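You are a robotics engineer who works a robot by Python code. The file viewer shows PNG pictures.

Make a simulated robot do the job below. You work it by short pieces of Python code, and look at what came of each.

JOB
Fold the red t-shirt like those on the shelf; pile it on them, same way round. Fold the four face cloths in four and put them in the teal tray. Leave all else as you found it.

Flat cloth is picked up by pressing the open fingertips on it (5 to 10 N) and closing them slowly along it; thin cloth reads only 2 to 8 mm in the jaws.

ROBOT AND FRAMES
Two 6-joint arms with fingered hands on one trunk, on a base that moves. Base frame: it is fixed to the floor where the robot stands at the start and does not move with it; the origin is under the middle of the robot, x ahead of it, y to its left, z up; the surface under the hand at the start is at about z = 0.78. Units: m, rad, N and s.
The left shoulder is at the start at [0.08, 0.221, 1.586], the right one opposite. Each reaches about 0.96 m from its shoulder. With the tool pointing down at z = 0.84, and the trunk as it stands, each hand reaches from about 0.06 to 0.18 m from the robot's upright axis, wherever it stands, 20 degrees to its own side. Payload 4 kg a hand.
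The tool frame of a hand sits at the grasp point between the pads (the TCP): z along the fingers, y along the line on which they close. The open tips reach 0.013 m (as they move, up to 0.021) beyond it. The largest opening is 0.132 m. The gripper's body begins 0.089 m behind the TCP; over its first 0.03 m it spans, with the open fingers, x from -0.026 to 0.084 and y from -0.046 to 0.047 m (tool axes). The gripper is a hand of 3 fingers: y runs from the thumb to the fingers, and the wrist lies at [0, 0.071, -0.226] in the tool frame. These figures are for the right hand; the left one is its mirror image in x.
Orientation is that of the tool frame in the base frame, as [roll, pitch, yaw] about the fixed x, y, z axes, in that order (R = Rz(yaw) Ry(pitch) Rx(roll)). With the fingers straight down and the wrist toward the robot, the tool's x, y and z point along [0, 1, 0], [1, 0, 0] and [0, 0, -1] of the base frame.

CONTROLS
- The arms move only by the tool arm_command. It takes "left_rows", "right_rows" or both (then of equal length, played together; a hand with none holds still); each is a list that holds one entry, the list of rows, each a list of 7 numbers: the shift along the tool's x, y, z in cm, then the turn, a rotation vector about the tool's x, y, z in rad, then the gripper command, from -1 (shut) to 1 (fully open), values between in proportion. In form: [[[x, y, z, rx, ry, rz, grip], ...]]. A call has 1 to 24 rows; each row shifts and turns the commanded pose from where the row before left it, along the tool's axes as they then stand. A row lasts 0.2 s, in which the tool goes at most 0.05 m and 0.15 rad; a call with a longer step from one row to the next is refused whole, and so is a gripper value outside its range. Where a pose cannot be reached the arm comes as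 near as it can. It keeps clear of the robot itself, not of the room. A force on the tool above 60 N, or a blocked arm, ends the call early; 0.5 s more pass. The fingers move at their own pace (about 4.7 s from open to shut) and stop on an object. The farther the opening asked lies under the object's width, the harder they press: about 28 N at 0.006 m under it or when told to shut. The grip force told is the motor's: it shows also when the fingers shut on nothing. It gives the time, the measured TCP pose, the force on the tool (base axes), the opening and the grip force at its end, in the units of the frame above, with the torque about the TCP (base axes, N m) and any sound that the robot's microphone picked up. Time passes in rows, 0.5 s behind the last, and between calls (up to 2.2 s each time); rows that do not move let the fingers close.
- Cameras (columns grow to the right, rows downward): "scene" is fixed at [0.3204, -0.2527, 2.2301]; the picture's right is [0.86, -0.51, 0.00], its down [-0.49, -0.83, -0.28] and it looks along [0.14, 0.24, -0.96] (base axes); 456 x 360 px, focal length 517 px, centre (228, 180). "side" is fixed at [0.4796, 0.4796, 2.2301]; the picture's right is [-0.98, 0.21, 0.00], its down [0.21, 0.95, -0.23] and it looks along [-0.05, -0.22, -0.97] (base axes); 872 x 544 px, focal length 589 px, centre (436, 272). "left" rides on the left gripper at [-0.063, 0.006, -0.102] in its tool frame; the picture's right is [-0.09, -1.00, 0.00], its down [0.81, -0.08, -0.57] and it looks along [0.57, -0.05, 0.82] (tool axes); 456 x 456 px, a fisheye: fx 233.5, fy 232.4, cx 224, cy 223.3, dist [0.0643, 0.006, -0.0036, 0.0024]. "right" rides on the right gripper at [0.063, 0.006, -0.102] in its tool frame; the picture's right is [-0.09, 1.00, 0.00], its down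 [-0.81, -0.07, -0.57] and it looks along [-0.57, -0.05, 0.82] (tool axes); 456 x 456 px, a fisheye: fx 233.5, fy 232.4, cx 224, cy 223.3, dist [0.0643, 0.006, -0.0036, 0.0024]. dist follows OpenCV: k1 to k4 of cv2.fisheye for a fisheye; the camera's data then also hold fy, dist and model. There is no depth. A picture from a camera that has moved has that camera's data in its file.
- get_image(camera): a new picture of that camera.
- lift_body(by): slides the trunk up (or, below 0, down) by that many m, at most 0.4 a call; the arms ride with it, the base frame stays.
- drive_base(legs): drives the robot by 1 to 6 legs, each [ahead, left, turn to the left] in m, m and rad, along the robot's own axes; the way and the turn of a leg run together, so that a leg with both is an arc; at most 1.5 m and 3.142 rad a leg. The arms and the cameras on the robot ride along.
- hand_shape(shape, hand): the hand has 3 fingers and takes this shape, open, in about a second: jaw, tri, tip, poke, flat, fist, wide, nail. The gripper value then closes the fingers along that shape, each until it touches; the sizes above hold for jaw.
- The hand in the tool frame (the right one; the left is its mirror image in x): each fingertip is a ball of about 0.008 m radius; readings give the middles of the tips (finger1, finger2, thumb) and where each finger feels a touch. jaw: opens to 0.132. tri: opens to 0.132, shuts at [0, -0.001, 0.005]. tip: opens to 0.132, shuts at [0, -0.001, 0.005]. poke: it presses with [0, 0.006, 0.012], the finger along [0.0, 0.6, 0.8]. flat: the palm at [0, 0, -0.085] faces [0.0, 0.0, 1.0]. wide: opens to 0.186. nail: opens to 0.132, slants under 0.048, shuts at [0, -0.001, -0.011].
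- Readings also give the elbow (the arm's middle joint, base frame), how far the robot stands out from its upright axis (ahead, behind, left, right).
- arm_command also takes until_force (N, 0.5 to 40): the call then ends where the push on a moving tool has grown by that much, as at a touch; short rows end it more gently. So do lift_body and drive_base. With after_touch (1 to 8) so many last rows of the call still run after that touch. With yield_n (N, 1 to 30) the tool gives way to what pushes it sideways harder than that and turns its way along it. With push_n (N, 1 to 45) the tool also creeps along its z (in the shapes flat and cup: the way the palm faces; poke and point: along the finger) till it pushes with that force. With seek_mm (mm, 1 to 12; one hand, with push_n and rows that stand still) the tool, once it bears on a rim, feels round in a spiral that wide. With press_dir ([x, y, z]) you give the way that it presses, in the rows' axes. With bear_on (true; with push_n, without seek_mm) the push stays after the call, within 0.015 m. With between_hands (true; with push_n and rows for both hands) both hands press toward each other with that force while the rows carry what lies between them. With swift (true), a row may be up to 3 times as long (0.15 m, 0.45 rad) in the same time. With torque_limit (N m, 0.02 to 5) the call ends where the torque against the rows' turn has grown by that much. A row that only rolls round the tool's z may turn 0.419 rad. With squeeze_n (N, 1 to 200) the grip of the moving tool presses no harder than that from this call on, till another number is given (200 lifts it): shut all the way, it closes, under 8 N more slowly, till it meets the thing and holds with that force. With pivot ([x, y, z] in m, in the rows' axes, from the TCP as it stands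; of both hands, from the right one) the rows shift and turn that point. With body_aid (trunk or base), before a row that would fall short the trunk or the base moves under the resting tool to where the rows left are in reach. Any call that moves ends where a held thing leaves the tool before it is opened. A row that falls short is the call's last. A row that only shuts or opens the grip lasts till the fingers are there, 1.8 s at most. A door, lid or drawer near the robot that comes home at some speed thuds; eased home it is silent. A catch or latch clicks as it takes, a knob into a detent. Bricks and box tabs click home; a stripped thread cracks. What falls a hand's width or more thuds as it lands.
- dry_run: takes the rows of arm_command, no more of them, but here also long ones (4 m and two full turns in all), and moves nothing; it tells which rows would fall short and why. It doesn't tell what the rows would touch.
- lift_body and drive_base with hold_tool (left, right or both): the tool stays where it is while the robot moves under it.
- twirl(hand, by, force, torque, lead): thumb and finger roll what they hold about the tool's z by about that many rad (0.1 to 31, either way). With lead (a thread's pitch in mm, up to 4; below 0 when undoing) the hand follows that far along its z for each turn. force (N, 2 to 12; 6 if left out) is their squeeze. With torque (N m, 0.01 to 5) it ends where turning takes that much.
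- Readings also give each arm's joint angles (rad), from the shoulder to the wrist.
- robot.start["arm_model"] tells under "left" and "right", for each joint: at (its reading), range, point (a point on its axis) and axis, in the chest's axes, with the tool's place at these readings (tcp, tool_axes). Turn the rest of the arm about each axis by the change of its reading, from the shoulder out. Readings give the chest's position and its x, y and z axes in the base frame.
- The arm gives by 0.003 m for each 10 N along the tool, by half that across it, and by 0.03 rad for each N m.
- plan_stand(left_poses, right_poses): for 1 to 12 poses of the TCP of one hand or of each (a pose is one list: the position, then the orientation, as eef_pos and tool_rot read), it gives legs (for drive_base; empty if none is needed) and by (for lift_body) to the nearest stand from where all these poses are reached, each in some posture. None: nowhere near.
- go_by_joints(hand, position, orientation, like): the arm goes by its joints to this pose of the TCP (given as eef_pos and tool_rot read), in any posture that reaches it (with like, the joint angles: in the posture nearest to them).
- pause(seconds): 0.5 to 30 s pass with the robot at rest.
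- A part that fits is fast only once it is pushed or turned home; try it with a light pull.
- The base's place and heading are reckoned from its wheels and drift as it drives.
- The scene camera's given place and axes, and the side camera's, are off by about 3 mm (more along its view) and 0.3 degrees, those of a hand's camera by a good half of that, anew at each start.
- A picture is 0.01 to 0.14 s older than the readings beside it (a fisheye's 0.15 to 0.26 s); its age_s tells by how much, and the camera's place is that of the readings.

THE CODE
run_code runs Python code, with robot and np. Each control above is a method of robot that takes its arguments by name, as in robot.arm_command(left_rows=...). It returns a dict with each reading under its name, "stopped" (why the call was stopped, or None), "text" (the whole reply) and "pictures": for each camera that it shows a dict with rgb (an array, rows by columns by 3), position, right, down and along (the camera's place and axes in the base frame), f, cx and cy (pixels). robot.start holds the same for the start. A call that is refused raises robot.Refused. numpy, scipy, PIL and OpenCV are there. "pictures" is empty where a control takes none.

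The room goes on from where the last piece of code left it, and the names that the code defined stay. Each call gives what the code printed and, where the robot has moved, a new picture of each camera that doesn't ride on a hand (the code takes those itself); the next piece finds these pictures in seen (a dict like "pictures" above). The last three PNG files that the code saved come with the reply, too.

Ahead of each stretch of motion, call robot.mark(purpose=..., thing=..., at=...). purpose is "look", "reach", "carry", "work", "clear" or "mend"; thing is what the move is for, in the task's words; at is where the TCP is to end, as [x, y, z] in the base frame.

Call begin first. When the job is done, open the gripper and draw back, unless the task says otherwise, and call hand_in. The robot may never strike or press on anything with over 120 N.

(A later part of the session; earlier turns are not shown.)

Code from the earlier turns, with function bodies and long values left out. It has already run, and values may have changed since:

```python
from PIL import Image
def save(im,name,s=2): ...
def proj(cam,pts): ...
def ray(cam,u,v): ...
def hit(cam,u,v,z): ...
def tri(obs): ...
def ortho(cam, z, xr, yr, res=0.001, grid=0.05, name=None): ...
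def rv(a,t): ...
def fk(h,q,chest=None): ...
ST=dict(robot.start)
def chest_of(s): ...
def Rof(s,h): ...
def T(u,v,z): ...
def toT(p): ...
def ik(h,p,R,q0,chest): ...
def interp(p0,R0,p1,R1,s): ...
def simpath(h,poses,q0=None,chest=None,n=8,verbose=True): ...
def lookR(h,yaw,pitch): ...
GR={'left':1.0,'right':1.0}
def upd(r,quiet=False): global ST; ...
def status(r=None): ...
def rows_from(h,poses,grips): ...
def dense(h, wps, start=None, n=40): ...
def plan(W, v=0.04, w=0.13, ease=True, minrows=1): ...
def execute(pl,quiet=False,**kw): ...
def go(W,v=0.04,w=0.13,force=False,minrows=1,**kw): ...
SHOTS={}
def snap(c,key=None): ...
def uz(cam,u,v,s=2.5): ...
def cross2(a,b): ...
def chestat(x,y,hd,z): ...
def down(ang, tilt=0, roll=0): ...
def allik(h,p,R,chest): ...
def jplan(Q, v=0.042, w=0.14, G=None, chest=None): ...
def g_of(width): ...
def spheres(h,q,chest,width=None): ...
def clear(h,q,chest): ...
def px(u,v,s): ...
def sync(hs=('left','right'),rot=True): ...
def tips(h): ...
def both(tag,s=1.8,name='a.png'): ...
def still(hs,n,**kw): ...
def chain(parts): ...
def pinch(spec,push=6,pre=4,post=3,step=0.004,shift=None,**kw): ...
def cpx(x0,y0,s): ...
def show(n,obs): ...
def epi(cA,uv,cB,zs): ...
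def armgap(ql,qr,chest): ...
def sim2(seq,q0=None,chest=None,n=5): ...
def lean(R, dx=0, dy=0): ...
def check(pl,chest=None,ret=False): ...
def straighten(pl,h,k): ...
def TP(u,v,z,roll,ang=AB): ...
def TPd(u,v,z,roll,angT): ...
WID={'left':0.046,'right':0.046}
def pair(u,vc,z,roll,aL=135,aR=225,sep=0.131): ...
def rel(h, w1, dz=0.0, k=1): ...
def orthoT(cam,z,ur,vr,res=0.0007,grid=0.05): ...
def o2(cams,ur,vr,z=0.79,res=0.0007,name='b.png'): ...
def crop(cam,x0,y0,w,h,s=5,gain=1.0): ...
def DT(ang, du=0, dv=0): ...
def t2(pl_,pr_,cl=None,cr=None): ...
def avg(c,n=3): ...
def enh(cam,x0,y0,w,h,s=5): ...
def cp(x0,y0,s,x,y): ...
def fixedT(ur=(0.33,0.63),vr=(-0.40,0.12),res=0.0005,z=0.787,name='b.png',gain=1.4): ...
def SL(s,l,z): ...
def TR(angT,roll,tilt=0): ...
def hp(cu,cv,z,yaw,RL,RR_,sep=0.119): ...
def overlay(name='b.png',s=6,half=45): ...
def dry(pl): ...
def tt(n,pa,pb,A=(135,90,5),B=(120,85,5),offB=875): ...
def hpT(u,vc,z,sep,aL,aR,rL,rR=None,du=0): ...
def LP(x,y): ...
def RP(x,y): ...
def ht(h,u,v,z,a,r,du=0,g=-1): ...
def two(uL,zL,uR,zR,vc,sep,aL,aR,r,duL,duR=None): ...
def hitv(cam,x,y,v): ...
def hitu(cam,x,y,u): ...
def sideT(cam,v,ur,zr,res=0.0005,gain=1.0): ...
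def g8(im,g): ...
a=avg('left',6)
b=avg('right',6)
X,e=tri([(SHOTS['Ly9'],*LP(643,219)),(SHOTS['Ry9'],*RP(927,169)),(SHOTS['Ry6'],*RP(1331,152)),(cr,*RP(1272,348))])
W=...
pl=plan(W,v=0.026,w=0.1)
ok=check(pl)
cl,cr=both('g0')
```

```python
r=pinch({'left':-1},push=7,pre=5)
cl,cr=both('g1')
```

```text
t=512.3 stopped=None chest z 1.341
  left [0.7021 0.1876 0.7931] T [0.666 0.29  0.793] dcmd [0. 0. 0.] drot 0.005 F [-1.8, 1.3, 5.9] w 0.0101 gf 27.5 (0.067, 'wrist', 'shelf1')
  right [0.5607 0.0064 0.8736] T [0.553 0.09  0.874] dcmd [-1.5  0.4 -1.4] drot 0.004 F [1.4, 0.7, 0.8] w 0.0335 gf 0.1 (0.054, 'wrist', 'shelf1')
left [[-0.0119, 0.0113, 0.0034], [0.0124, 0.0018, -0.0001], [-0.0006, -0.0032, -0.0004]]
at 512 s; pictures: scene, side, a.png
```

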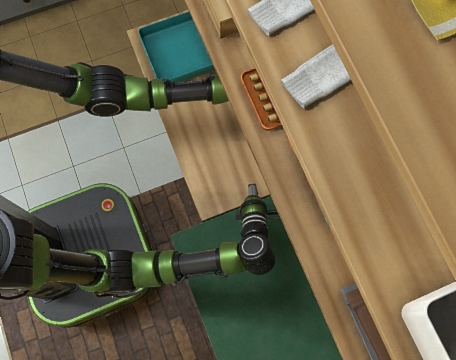

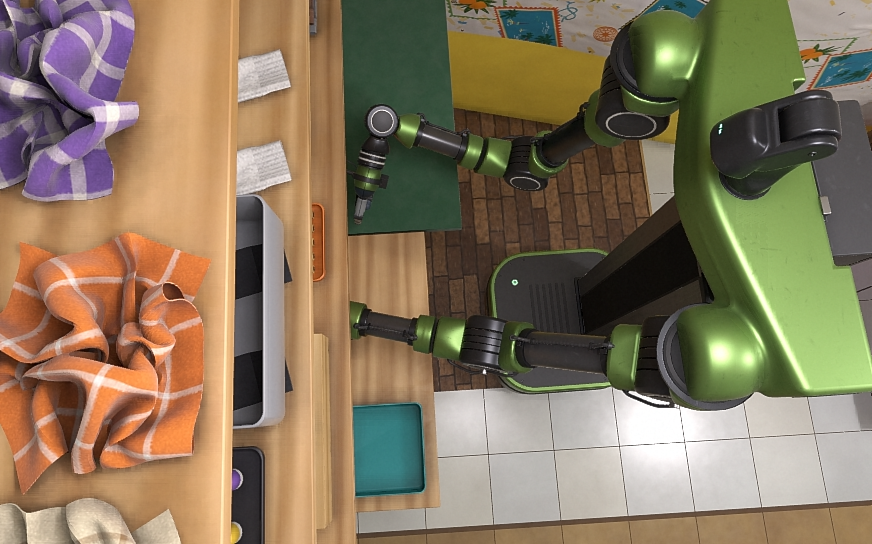

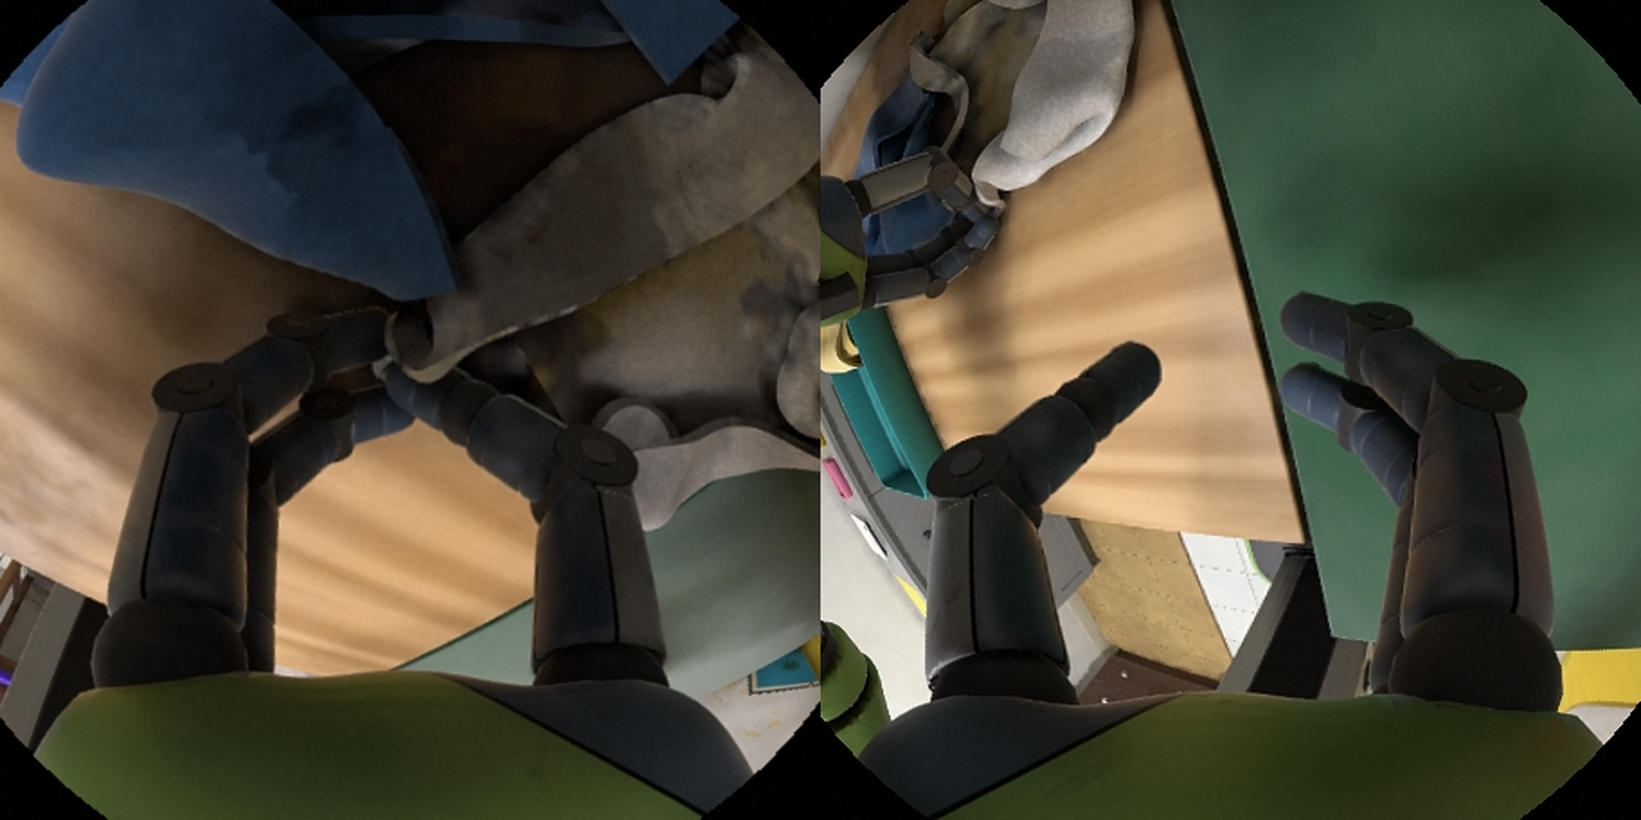

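```python
W={'left':[ht('left',0.66,0.29,0.82,125,6,-3),ht('left',0.59,0.305,0.855,128,12,-12),ht('left',0.51,0.335,0.90,132,14,-10),ht('left',0.47,0.36,0.935,135,14,-5)]}
robot.mark(purpose='work',thing='grey face cloth',at=[float(x) for x in W['left'][-1][0]])
pl=plan(W,v=0.022,w=0.1); ok=check(pl)
if ok and dry(pl): r=execute(pl)
cl,cr=both('g2'); print(ST['left_fingertips'])
```

```text
check left 13 rows err 0.0000 marg 0.40 jump 0.19 (0.043, 'wrist', 'shelf1') [-0.21  0.01  2.16  0.48 -1.28  2.6 ] max row 2.2 cm 0.066
  arm gap (0.137, 'fing', 'tip')
dry: ['every row is in reach']
t=515.4 stopped=None chest z 1.341
  left [0.5174 0.2857 0.9317] T [0.469 0.36  0.932] dcmd [-1.1  0.  -3.3] drot 0.004 F [-0.7, -1.9, -1.1] w 0.0061 gf 27.2 (0.101, 'cam', 'shelf1')
  right [0.5609 0.0064 0.8735] T [0.554 0.09  0.874] dcmd [-1.3  0.4 -1.5] drot 0.004 F [1.1, 0.7, 0.9] w 0.0335 gf 0.0 (0.054, 'wrist', 'shelf1')
[[-0.0115, 0.0098, 0.005], [0.0113, 0.0021, 0.0011], [0.0001, -0.0024, -0.0012]]
at 515 s; pictures: scene, side, a.png
```

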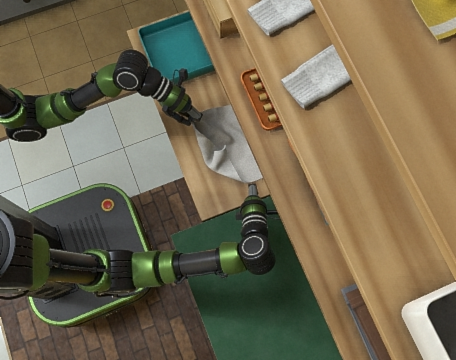

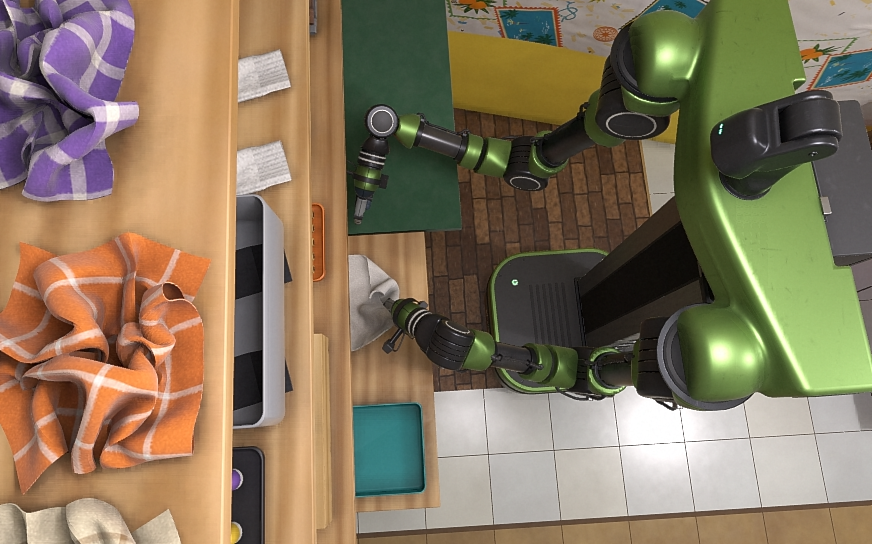

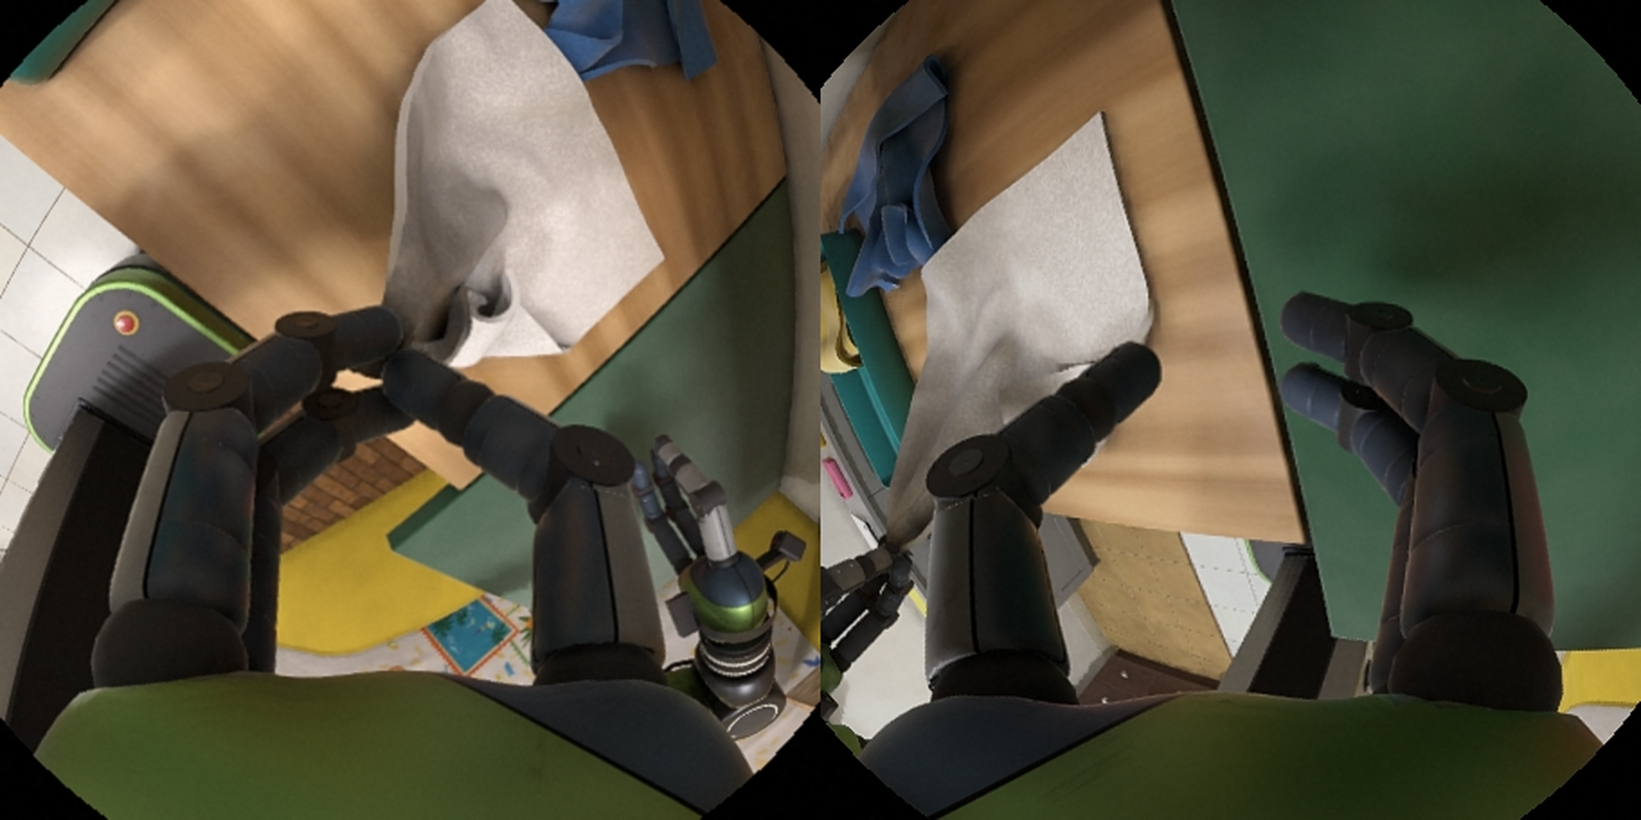

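```python
W={'left':[ht('left',0.458,0.345,1.0,133,16,-4),ht('left',0.452,0.33,1.06,130,18,-4)]}
pl=plan(W,v=0.025,w=0.1); ok=check(pl)
if ok and dry(pl): r=execute(pl)
cl,cr=both('g3'); print(ST['left_fingertips'])
fixedT((0.38,0.62),(0.10,0.50),res=0.0006,name='c.png',gain=1.1)
```

```text
check left 7 rows err 0.0000 marg 0.21 jump 0.05 (0.053, 'cam', 'shelf1') [-0.26  0.2   2.36  0.51 -1.59  2.76] max row 2.2 cm 0.022
  arm gap (0.205, 'fing', 'fing')
dry: ['every row is in reach']
t=518.0 stopped=None chest z 1.341
  left [0.4956 0.2584 1.0572] T [0.451 0.33  1.057] dcmd [-0.7 -0.3 -2.8] drot 0.003 F [-1.3, -2.2, -1.7] w 0.0061 gf 27.8 (0.057, 'cam', 'shelf1')
  right [0.5609 0.0064 0.8734] T [0.554 0.09  0.873] dcmd [-1.3  0.4 -1.6] drot 0.004 F [1.2, 1.1, 1.0] w 0.0335 gf 0.1 (0.054, 'wrist', 'shelf1')
[[-0.0115, 0.0098, 0.005], [0.0113, 0.0021, 0.0011], [0.0001, -0.0024, -0.0012]]
at 519 s; pictures: scene, side, a.png, c.png
```

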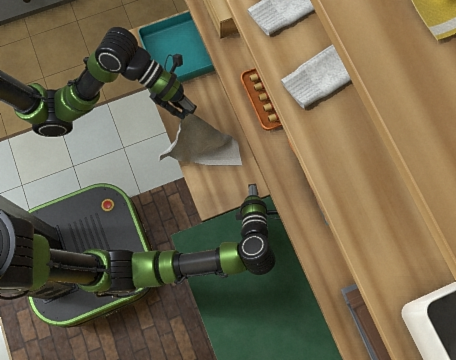

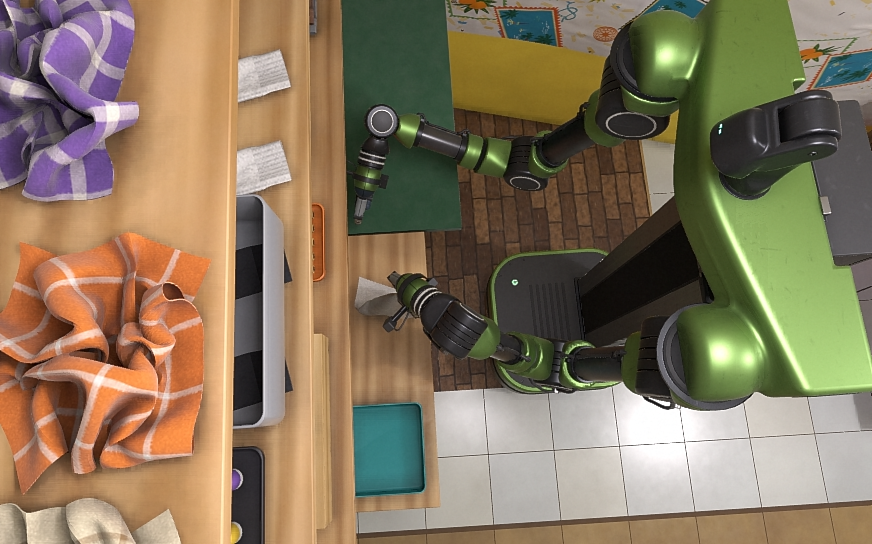

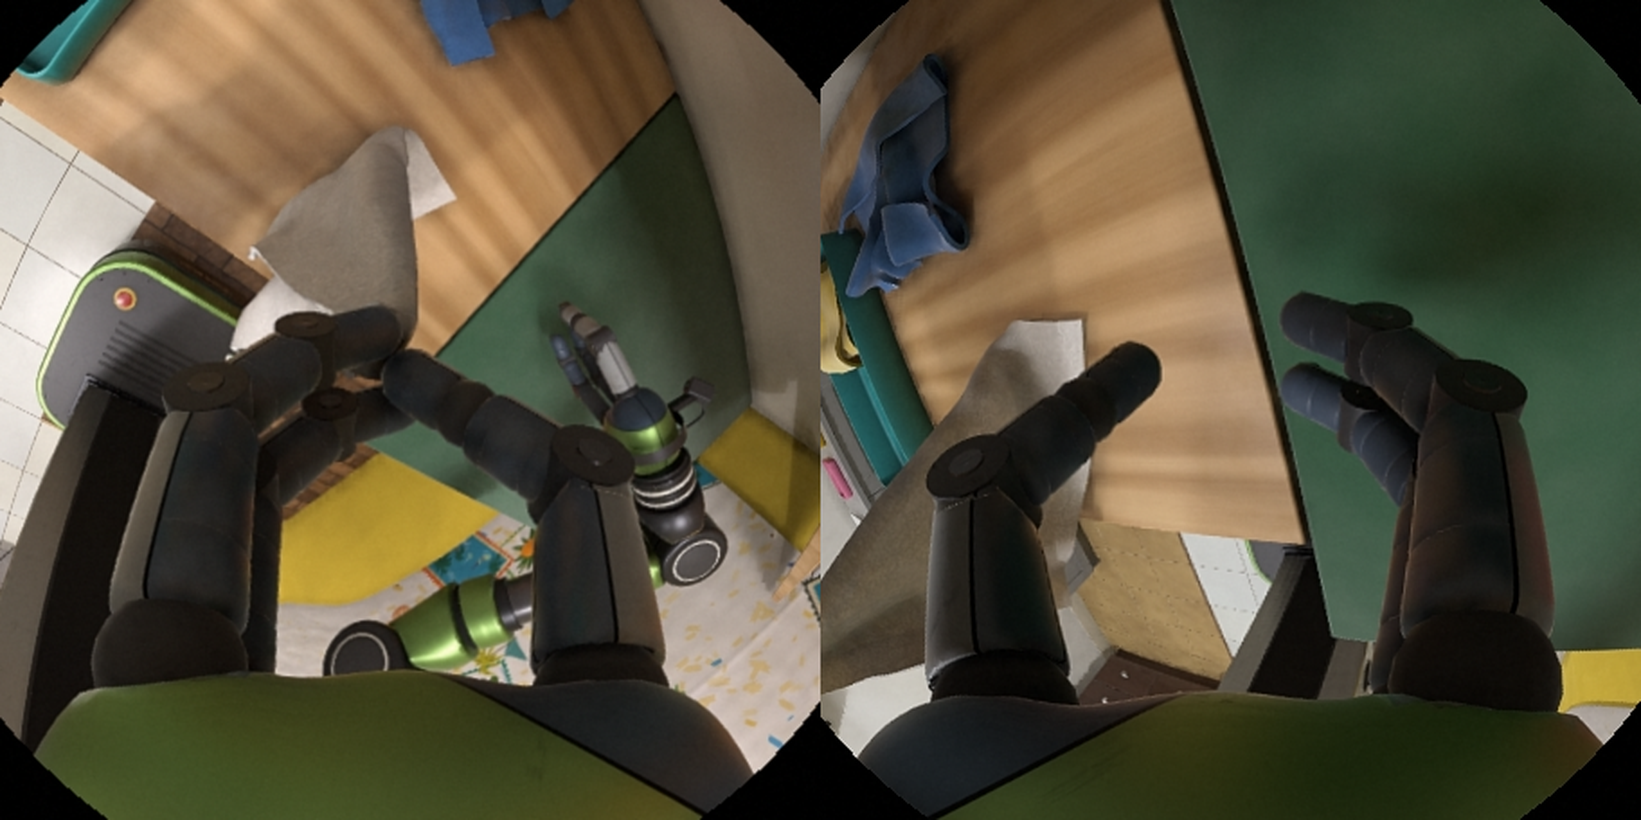

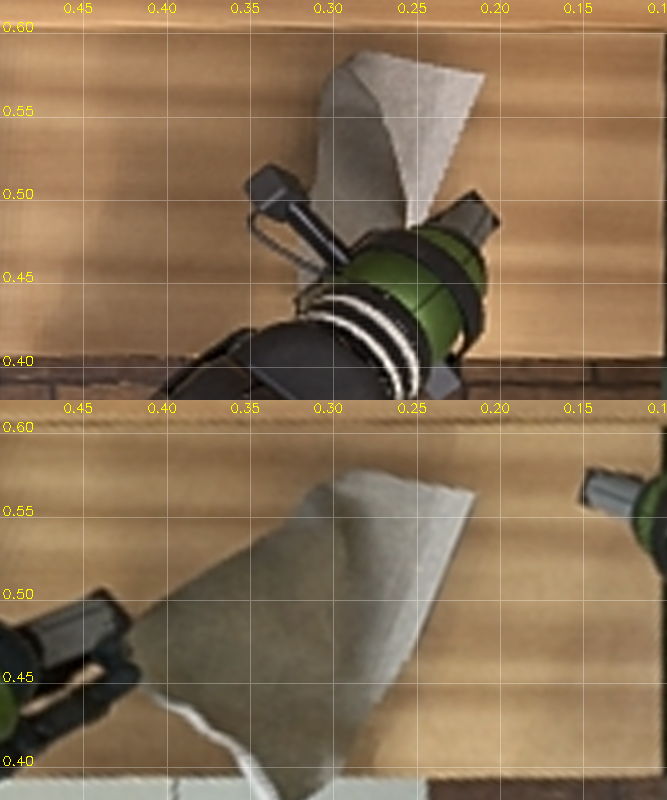

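```python
sc=avg('scene',6); sd=avg('side',6); a=avg('left',4); b=avg('right',4)
Image.fromarray(np.hstack([np.array(crop(sc,145,100,110,80,9,1.5)),np.array(crop(a,110,60,160,160,4.5,1.3))])).save('a.png')
Image.fromarray(np.array(crop(b,0,160,200,240,4,1.6))).save('b.png')
dv=np.array(T(0,0.016,0)-T(0,0,0))
sc2=dict(sc); sc2['position']=np.array(sc['position'])+dv+(T(0.01,0,0)-T(0,0,0))
for n,l in [('D',(252,252)),('B',(232,350))]:
    for z in [0.80,0.82,0.84,0.86]: print(n,z,np.round(toT(hit(cl,*LP(*l),z)),3),np.round(proj(sc2,hit(cl,*LP(*l),z)),1),np.round(proj(cr,hit(cl,*LP(*l),z))*1.8+[820.8,0]))
```

```text
D 0.8 [0.417 0.343 0.8  ] [177.6 148.5] [1053.  518.]
D 0.82 [0.42  0.346 0.82 ] [177.6 144.9] [1034.  529.]
D 0.84 [0.423 0.349 0.84 ] [177.5 141.2] [1014.  539.]
D 0.86 [0.426 0.352 0.86 ] [177.4 137.4] [993. 550.]
B 0.8 [0.335 0.306 0.8  ] [155.4 169.6] [1116.  592.]
B 0.82 [0.342 0.311 0.82 ] [156.4 164.9] [1096.  601.]
B 0.84 [0.35  0.316 0.84 ] [157.3 160.2] [1074.  609.]
B 0.86 [0.357 0.322 0.86 ] [158.3 155.3] [1051.  618.]
at 521 s; pictures: a.png, b.png
```

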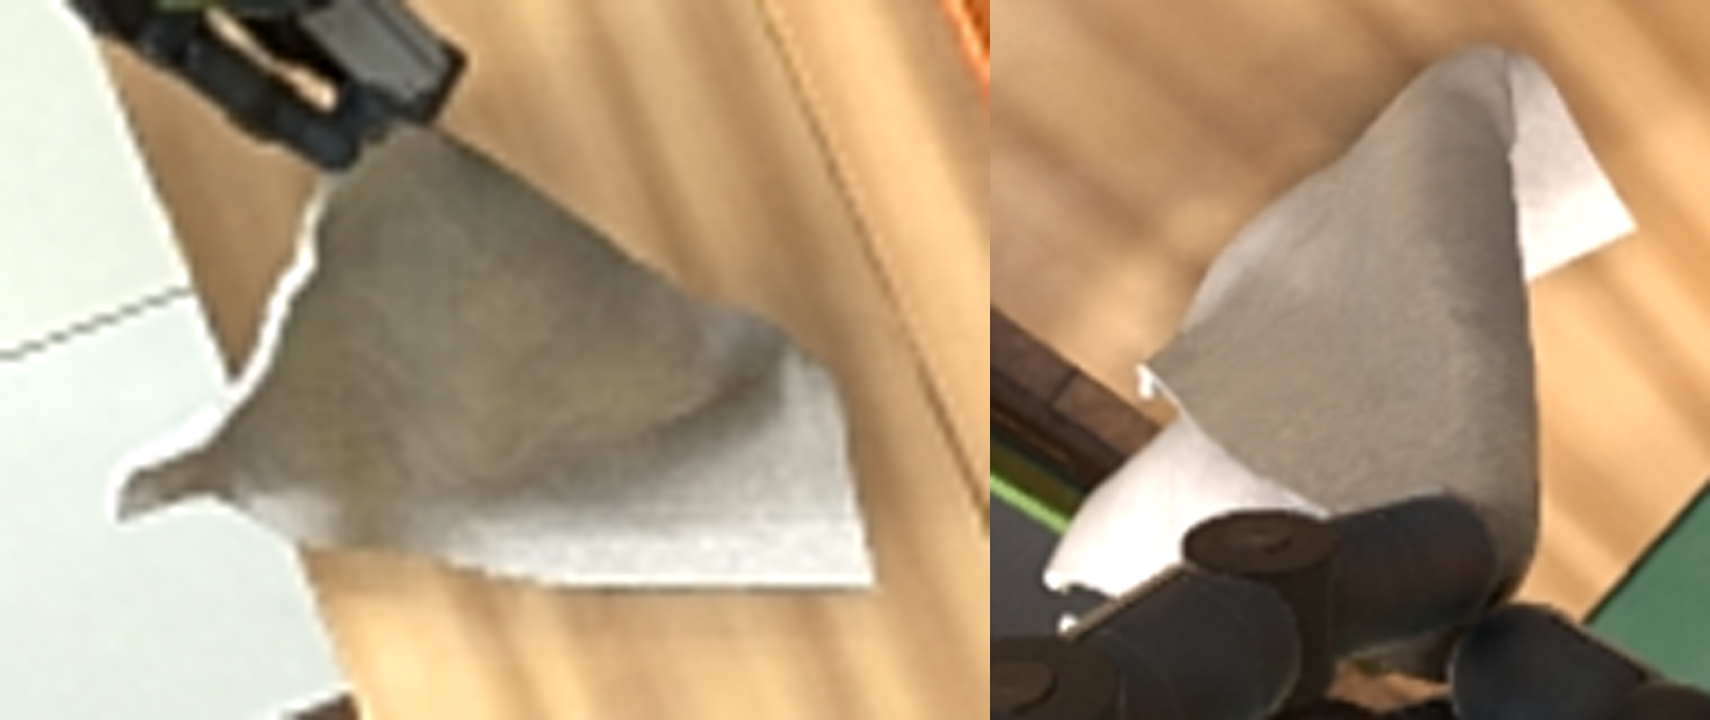

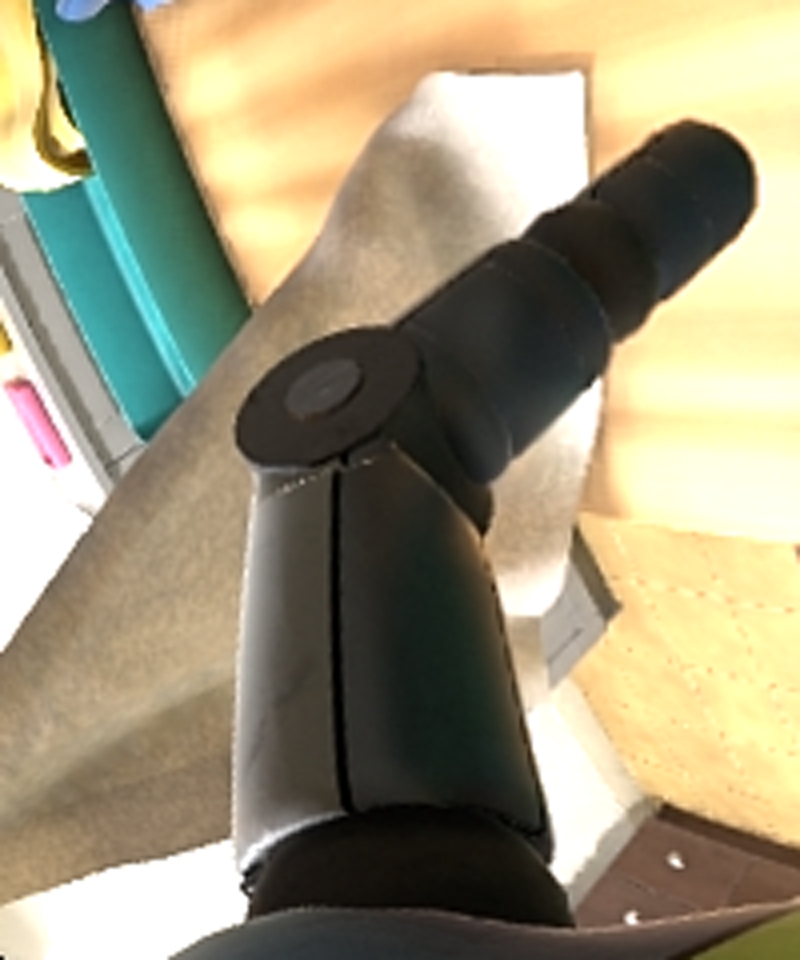

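```python
W={'left':[ht('left',0.485,0.26,1.06,145,14,-16),ht('left',0.497,0.225,1.04,152,12,-22)],
   'right':[ht('right',0.51,0.06,0.88,253,22,-8,g_of(0.034)),ht('right',0.47,0.05,0.885,250,22,-5,g_of(0.034))]}
pl=plan(W,v=0.022,w=0.1); ok=check(pl)
if ok and dry(pl): r=execute(pl)
cl,cr=both('g4'); print(ST['left_fingertips'])
```

```text
check left 7 rows err 0.0354 marg 0.00 jump 0.14 (0.039, 'fing', 'shelf1') [-0.61  0.19  2.18 -0.12 -1.12  3.  ] max row 2.0 cm 0.079
check right 7 rows err 0.0000 marg 0.25 jump 0.06 (0.054, 'wrist', 'shelf1') [ 0.44  0.09  1.86  1.15 -1.76  1.81] max row 2.0 cm 0.035
  arm gap (0.159, 'tip', 'fing')
[[-0.0115, 0.0098, 0.005], [0.0113, 0.0021, 0.0011], [0.0001, -0.0024, -0.0012]]
at 521 s; pictures: a.png
```

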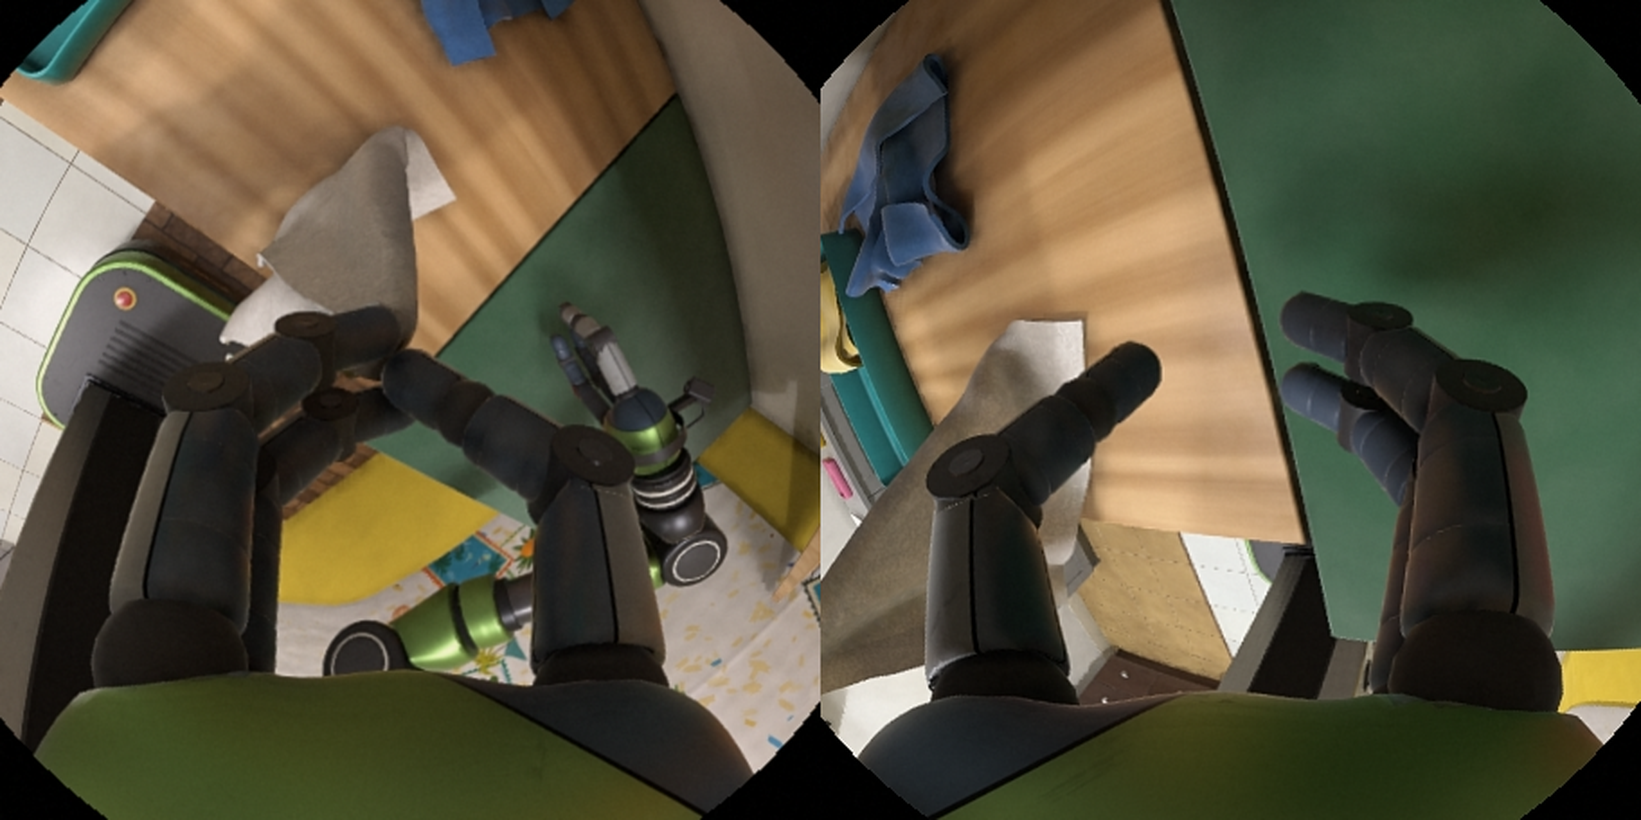

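```python
for u,z,a_,ro,du in [(0.52,1.035,128,18,-28),(0.535,1.03,128,20,-35),(0.545,1.025,130,22,-38)]:
    W={'left':[ht('left',(0.452+u)/2,0.265,1.055,129,18,du/2-2),ht('left',u,0.225,z,a_,ro,du)]}
    pl=plan(W,v=0.022,w=0.1); ok=check(pl)
dry(pl)
```

```text
check left 7 rows err 0.0000 marg 0.22 jump 0.13 (0.028, 'cam', 'shelf1') [-0.52  0.13  2.14  0.3  -0.95  2.52] max row 2.2 cm 0.081
  arm gap (0.112, 'tip', 'fing')
check left 8 rows err 0.0000 marg 0.22 jump 0.15 (0.028, 'cam', 'shelf1') [-0.51  0.08  2.09  0.39 -0.75  2.35] max row 2.0 cm 0.092
  arm gap (0.108, 'tip', 'fing')
check left 9 rows err 0.0000 marg 0.22 jump 0.15 (0.03, 'cam', 'shelf1') [-0.5   0.05  2.05  0.46 -0.6   2.25] max row 2.0 cm 0.089
  arm gap (0.105, 'tip', 'fing')
dry: ['every row is in reach']
at 521 s; pictures: scene, side
```

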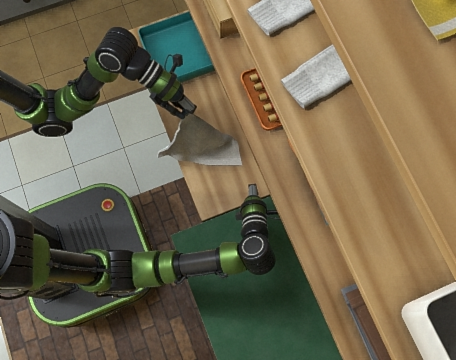

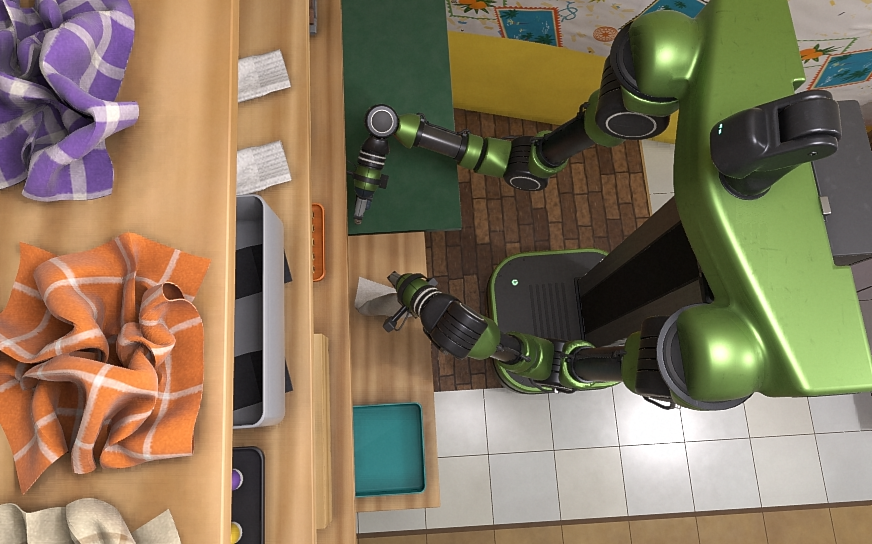

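```python
W={'left':[ht('left',0.50,0.275,1.055,129,19,-21),ht('left',0.545,0.24,1.03,130,22,-39)],
   'right':[ht('right',0.51,0.06,0.88,253,22,-8,g_of(0.034)),ht('right',0.47,0.05,0.885,250,22,-5,g_of(0.034))]}
pl=plan(W,v=0.022,w=0.1); ok=check(pl)
if ok: r=execute(pl)
cl,cr=both('g4'); print(ST['left_fingertips'])
sc=avg('scene',4); Image.fromarray(np.array(crop(sc,160,110,120,100,7,1.4))).save('b.png')
```

```text
check left 8 rows err 0.0000 marg 0.22 jump 0.16 (0.03, 'cam', 'shelf1') [-0.47  0.03  2.08  0.52 -0.61  2.2 ] max row 2.1 cm 0.098
check right 8 rows err 0.0000 marg 0.25 jump 0.04 (0.055, 'wrist', 'shelf1') [ 0.44  0.09  1.86  1.15 -1.76  1.81] max row 1.6 cm 0.021
  arm gap (0.164, 'tip', 'fing')
t=523.1 stopped=stopped in row 8 (left hand): the held thing left the tool; the commanded pose is now the measured one chest z 1.341
  left [0.5734 0.1553 1.0269] T [0.544 0.239 1.027] dcmd [-1.4 -0.5 -3.1] drot 0.002 F [-2.1, -4.5, -1.7] w 0.0 gf 3.0 (0.034, 'cam', 'shelf1')
  right [ 0.4715 -0.021   0.8834] T [0.469 0.05  0.883] dcmd [-0.7 -0.2 -1.6] drot 0.003 F [1.0, 0.3, 1.1] w 0.0335 gf 0.0 (0.107, 'wrist', 'shelf1')
[[-0.0121, 0.0049, 0.0041], [0.0122, 0.0036, 0.0048], [-0.0001, -0.0018, 0.0009]]
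at 524 s; pictures: scene, side, a.png, b.png
```

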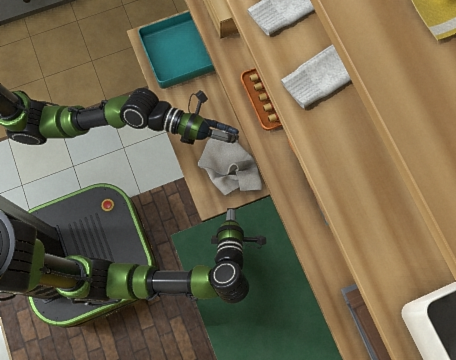

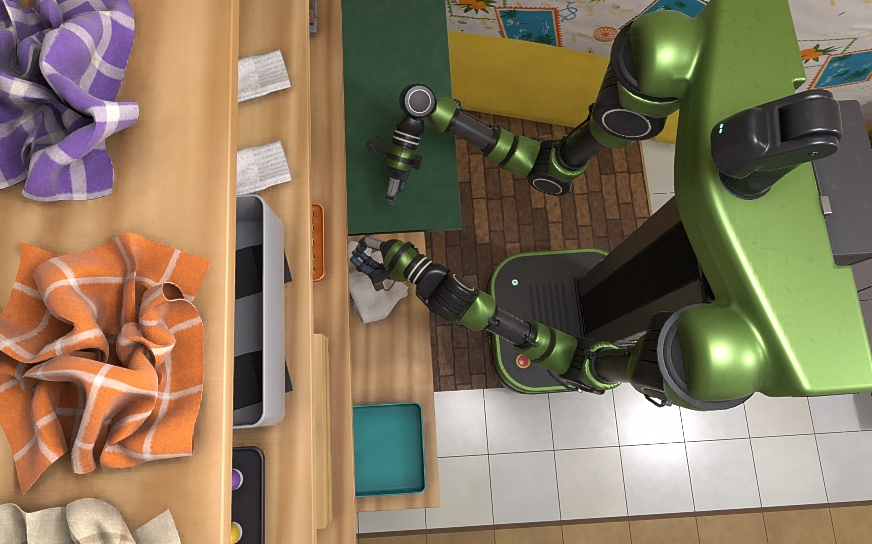

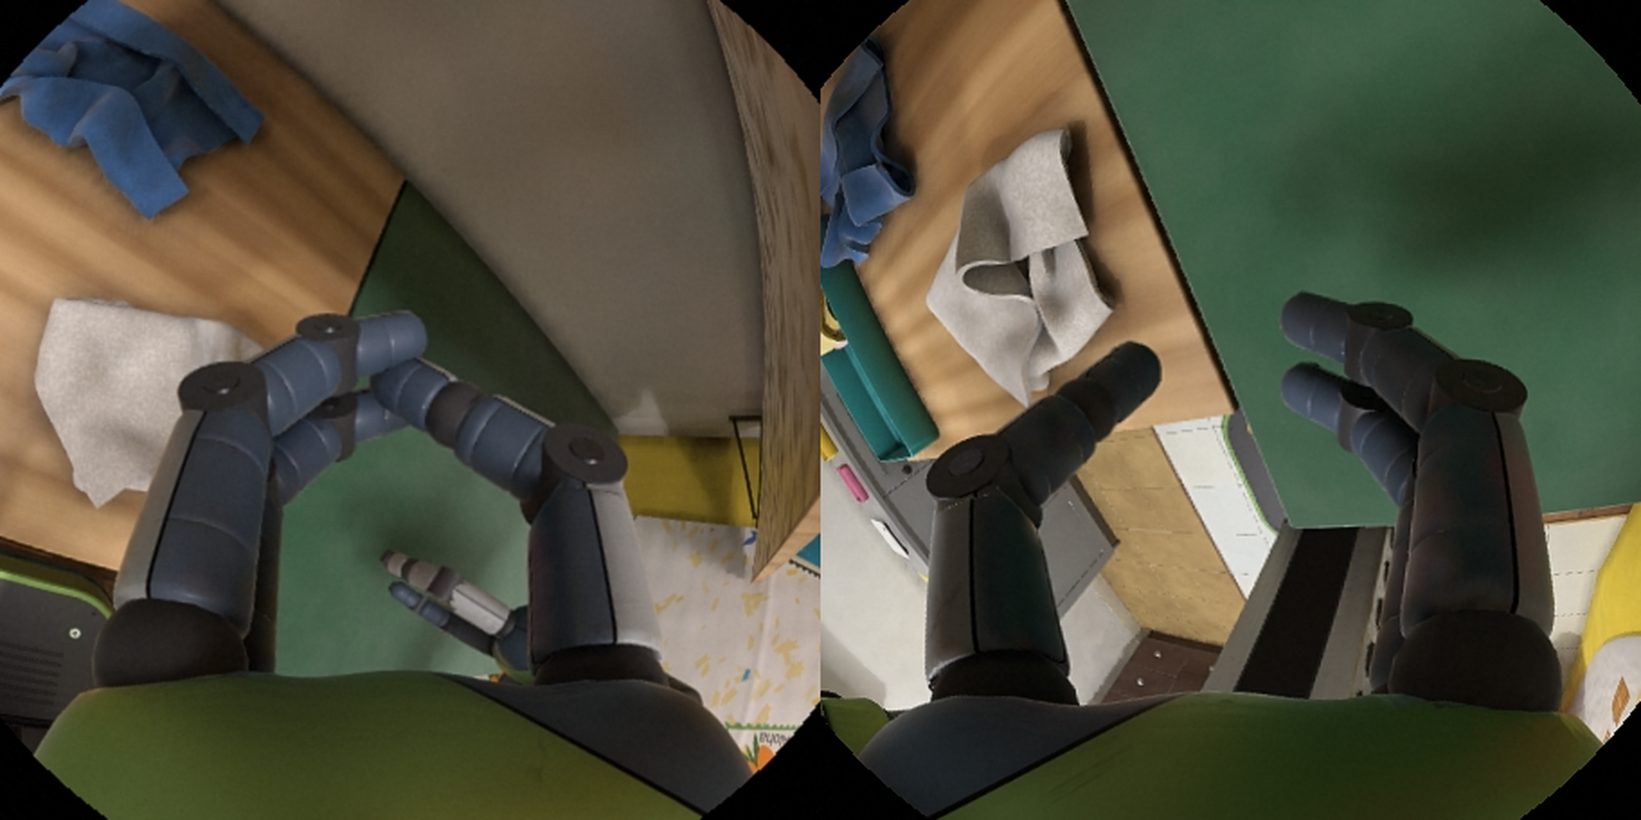

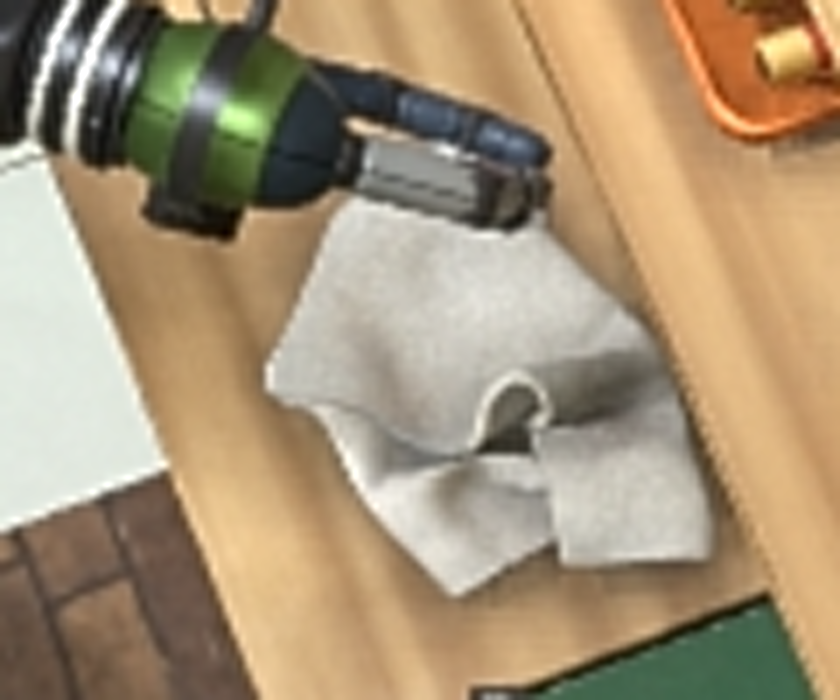

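```python
sync(); GR['left']=-1.0
sc=avg('scene',6); sd=avg('side',6); b=avg('right',5); a=avg('left',4)
Image.fromarray(np.hstack([orthoT(c,0.795,(0.41,0.66),(0.11,0.39),0.0005) for c in (sc,b,a)])).save('a.png')
Image.fromarray(np.array(crop(b,45,55,135,185,6,1.2))).save('b.png')
```

```text
at 524 s; pictures: a.png, b.png
```

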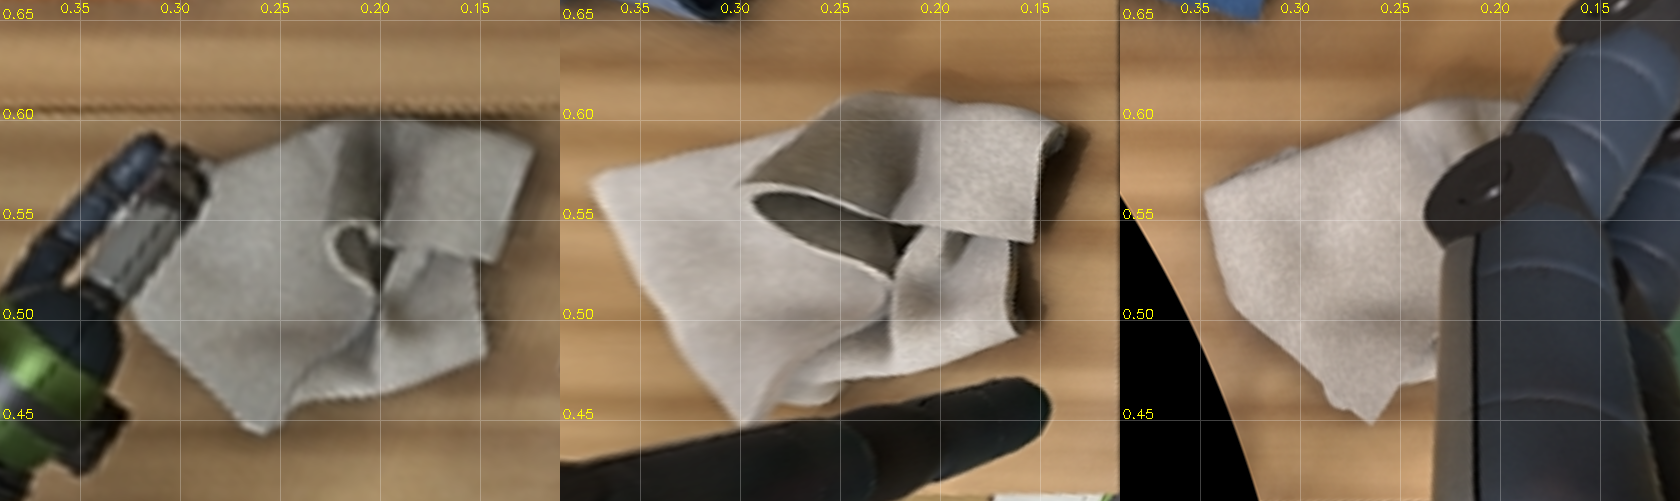

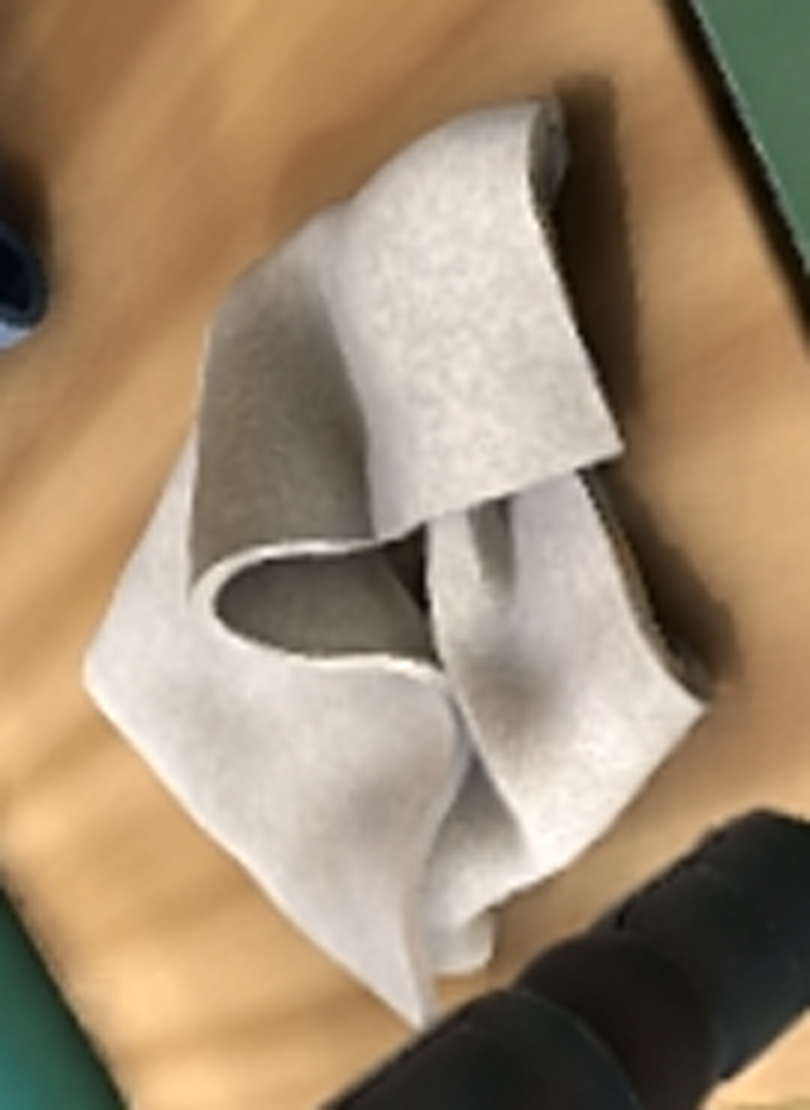

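```python
WID['left']=0.034
W={'left':[ht('left',0.48,0.30,0.95,133,24,-18,g_of(0.02)),ht('left',0.435,0.325,0.862,135,26,0,g_of(0.034))],
   'right':[ht('right',0.50,0.07,0.87,254,32,-3,g_of(0.034)),ht('right',0.535,0.095,0.85,258,42,0,g_of(0.034))]}
robot.mark(purpose='mend',thing='grey face cloth',at=[float(x) for x in W['left'][-1][0]])
pl=plan(W,v=0.03,w=0.11); ok=check(pl)
if ok and dry(pl): r=execute(pl)
cl,cr=both('g5')
```

```text
check left 9 rows err 0.0000 marg 0.40 jump 0.06 (0.04, 'cam', 'shelf1') [-0.26 -0.2   2.08  0.64 -0.9   2.47] max row 2.7 cm 0.081
check right 9 rows err 0.0000 marg 0.25 jump 0.09 (0.099, 'wrist', 'shelf1') [ 0.38  0.3   1.31  1.44 -1.73  1.59] max row 1.3 cm 0.049
  arm gap (0.154, 'tip', 'fing')
dry: ['every row is in reach']
t=525.9 stopped=None chest z 1.341
  left [0.4783 0.2563 0.8619] T [0.435 0.325 0.862] dcmd [-0.4  0.  -0.1] drot 0.005 F [-0.8, -2.1, -0.7] w 0.0324 gf 0.0 (0.142, 'palm', 'table2')
  right [0.5429 0.0143 0.8498] T [0.535 0.095 0.85 ] dcmd [-0.3  0.4 -0.2] drot 0.004 F [1.2, 0.4, 3.0] w 0.0335 gf 0.0 (0.113, 'palm', 'table')
at 526 s; pictures: scene, side, a.png
```

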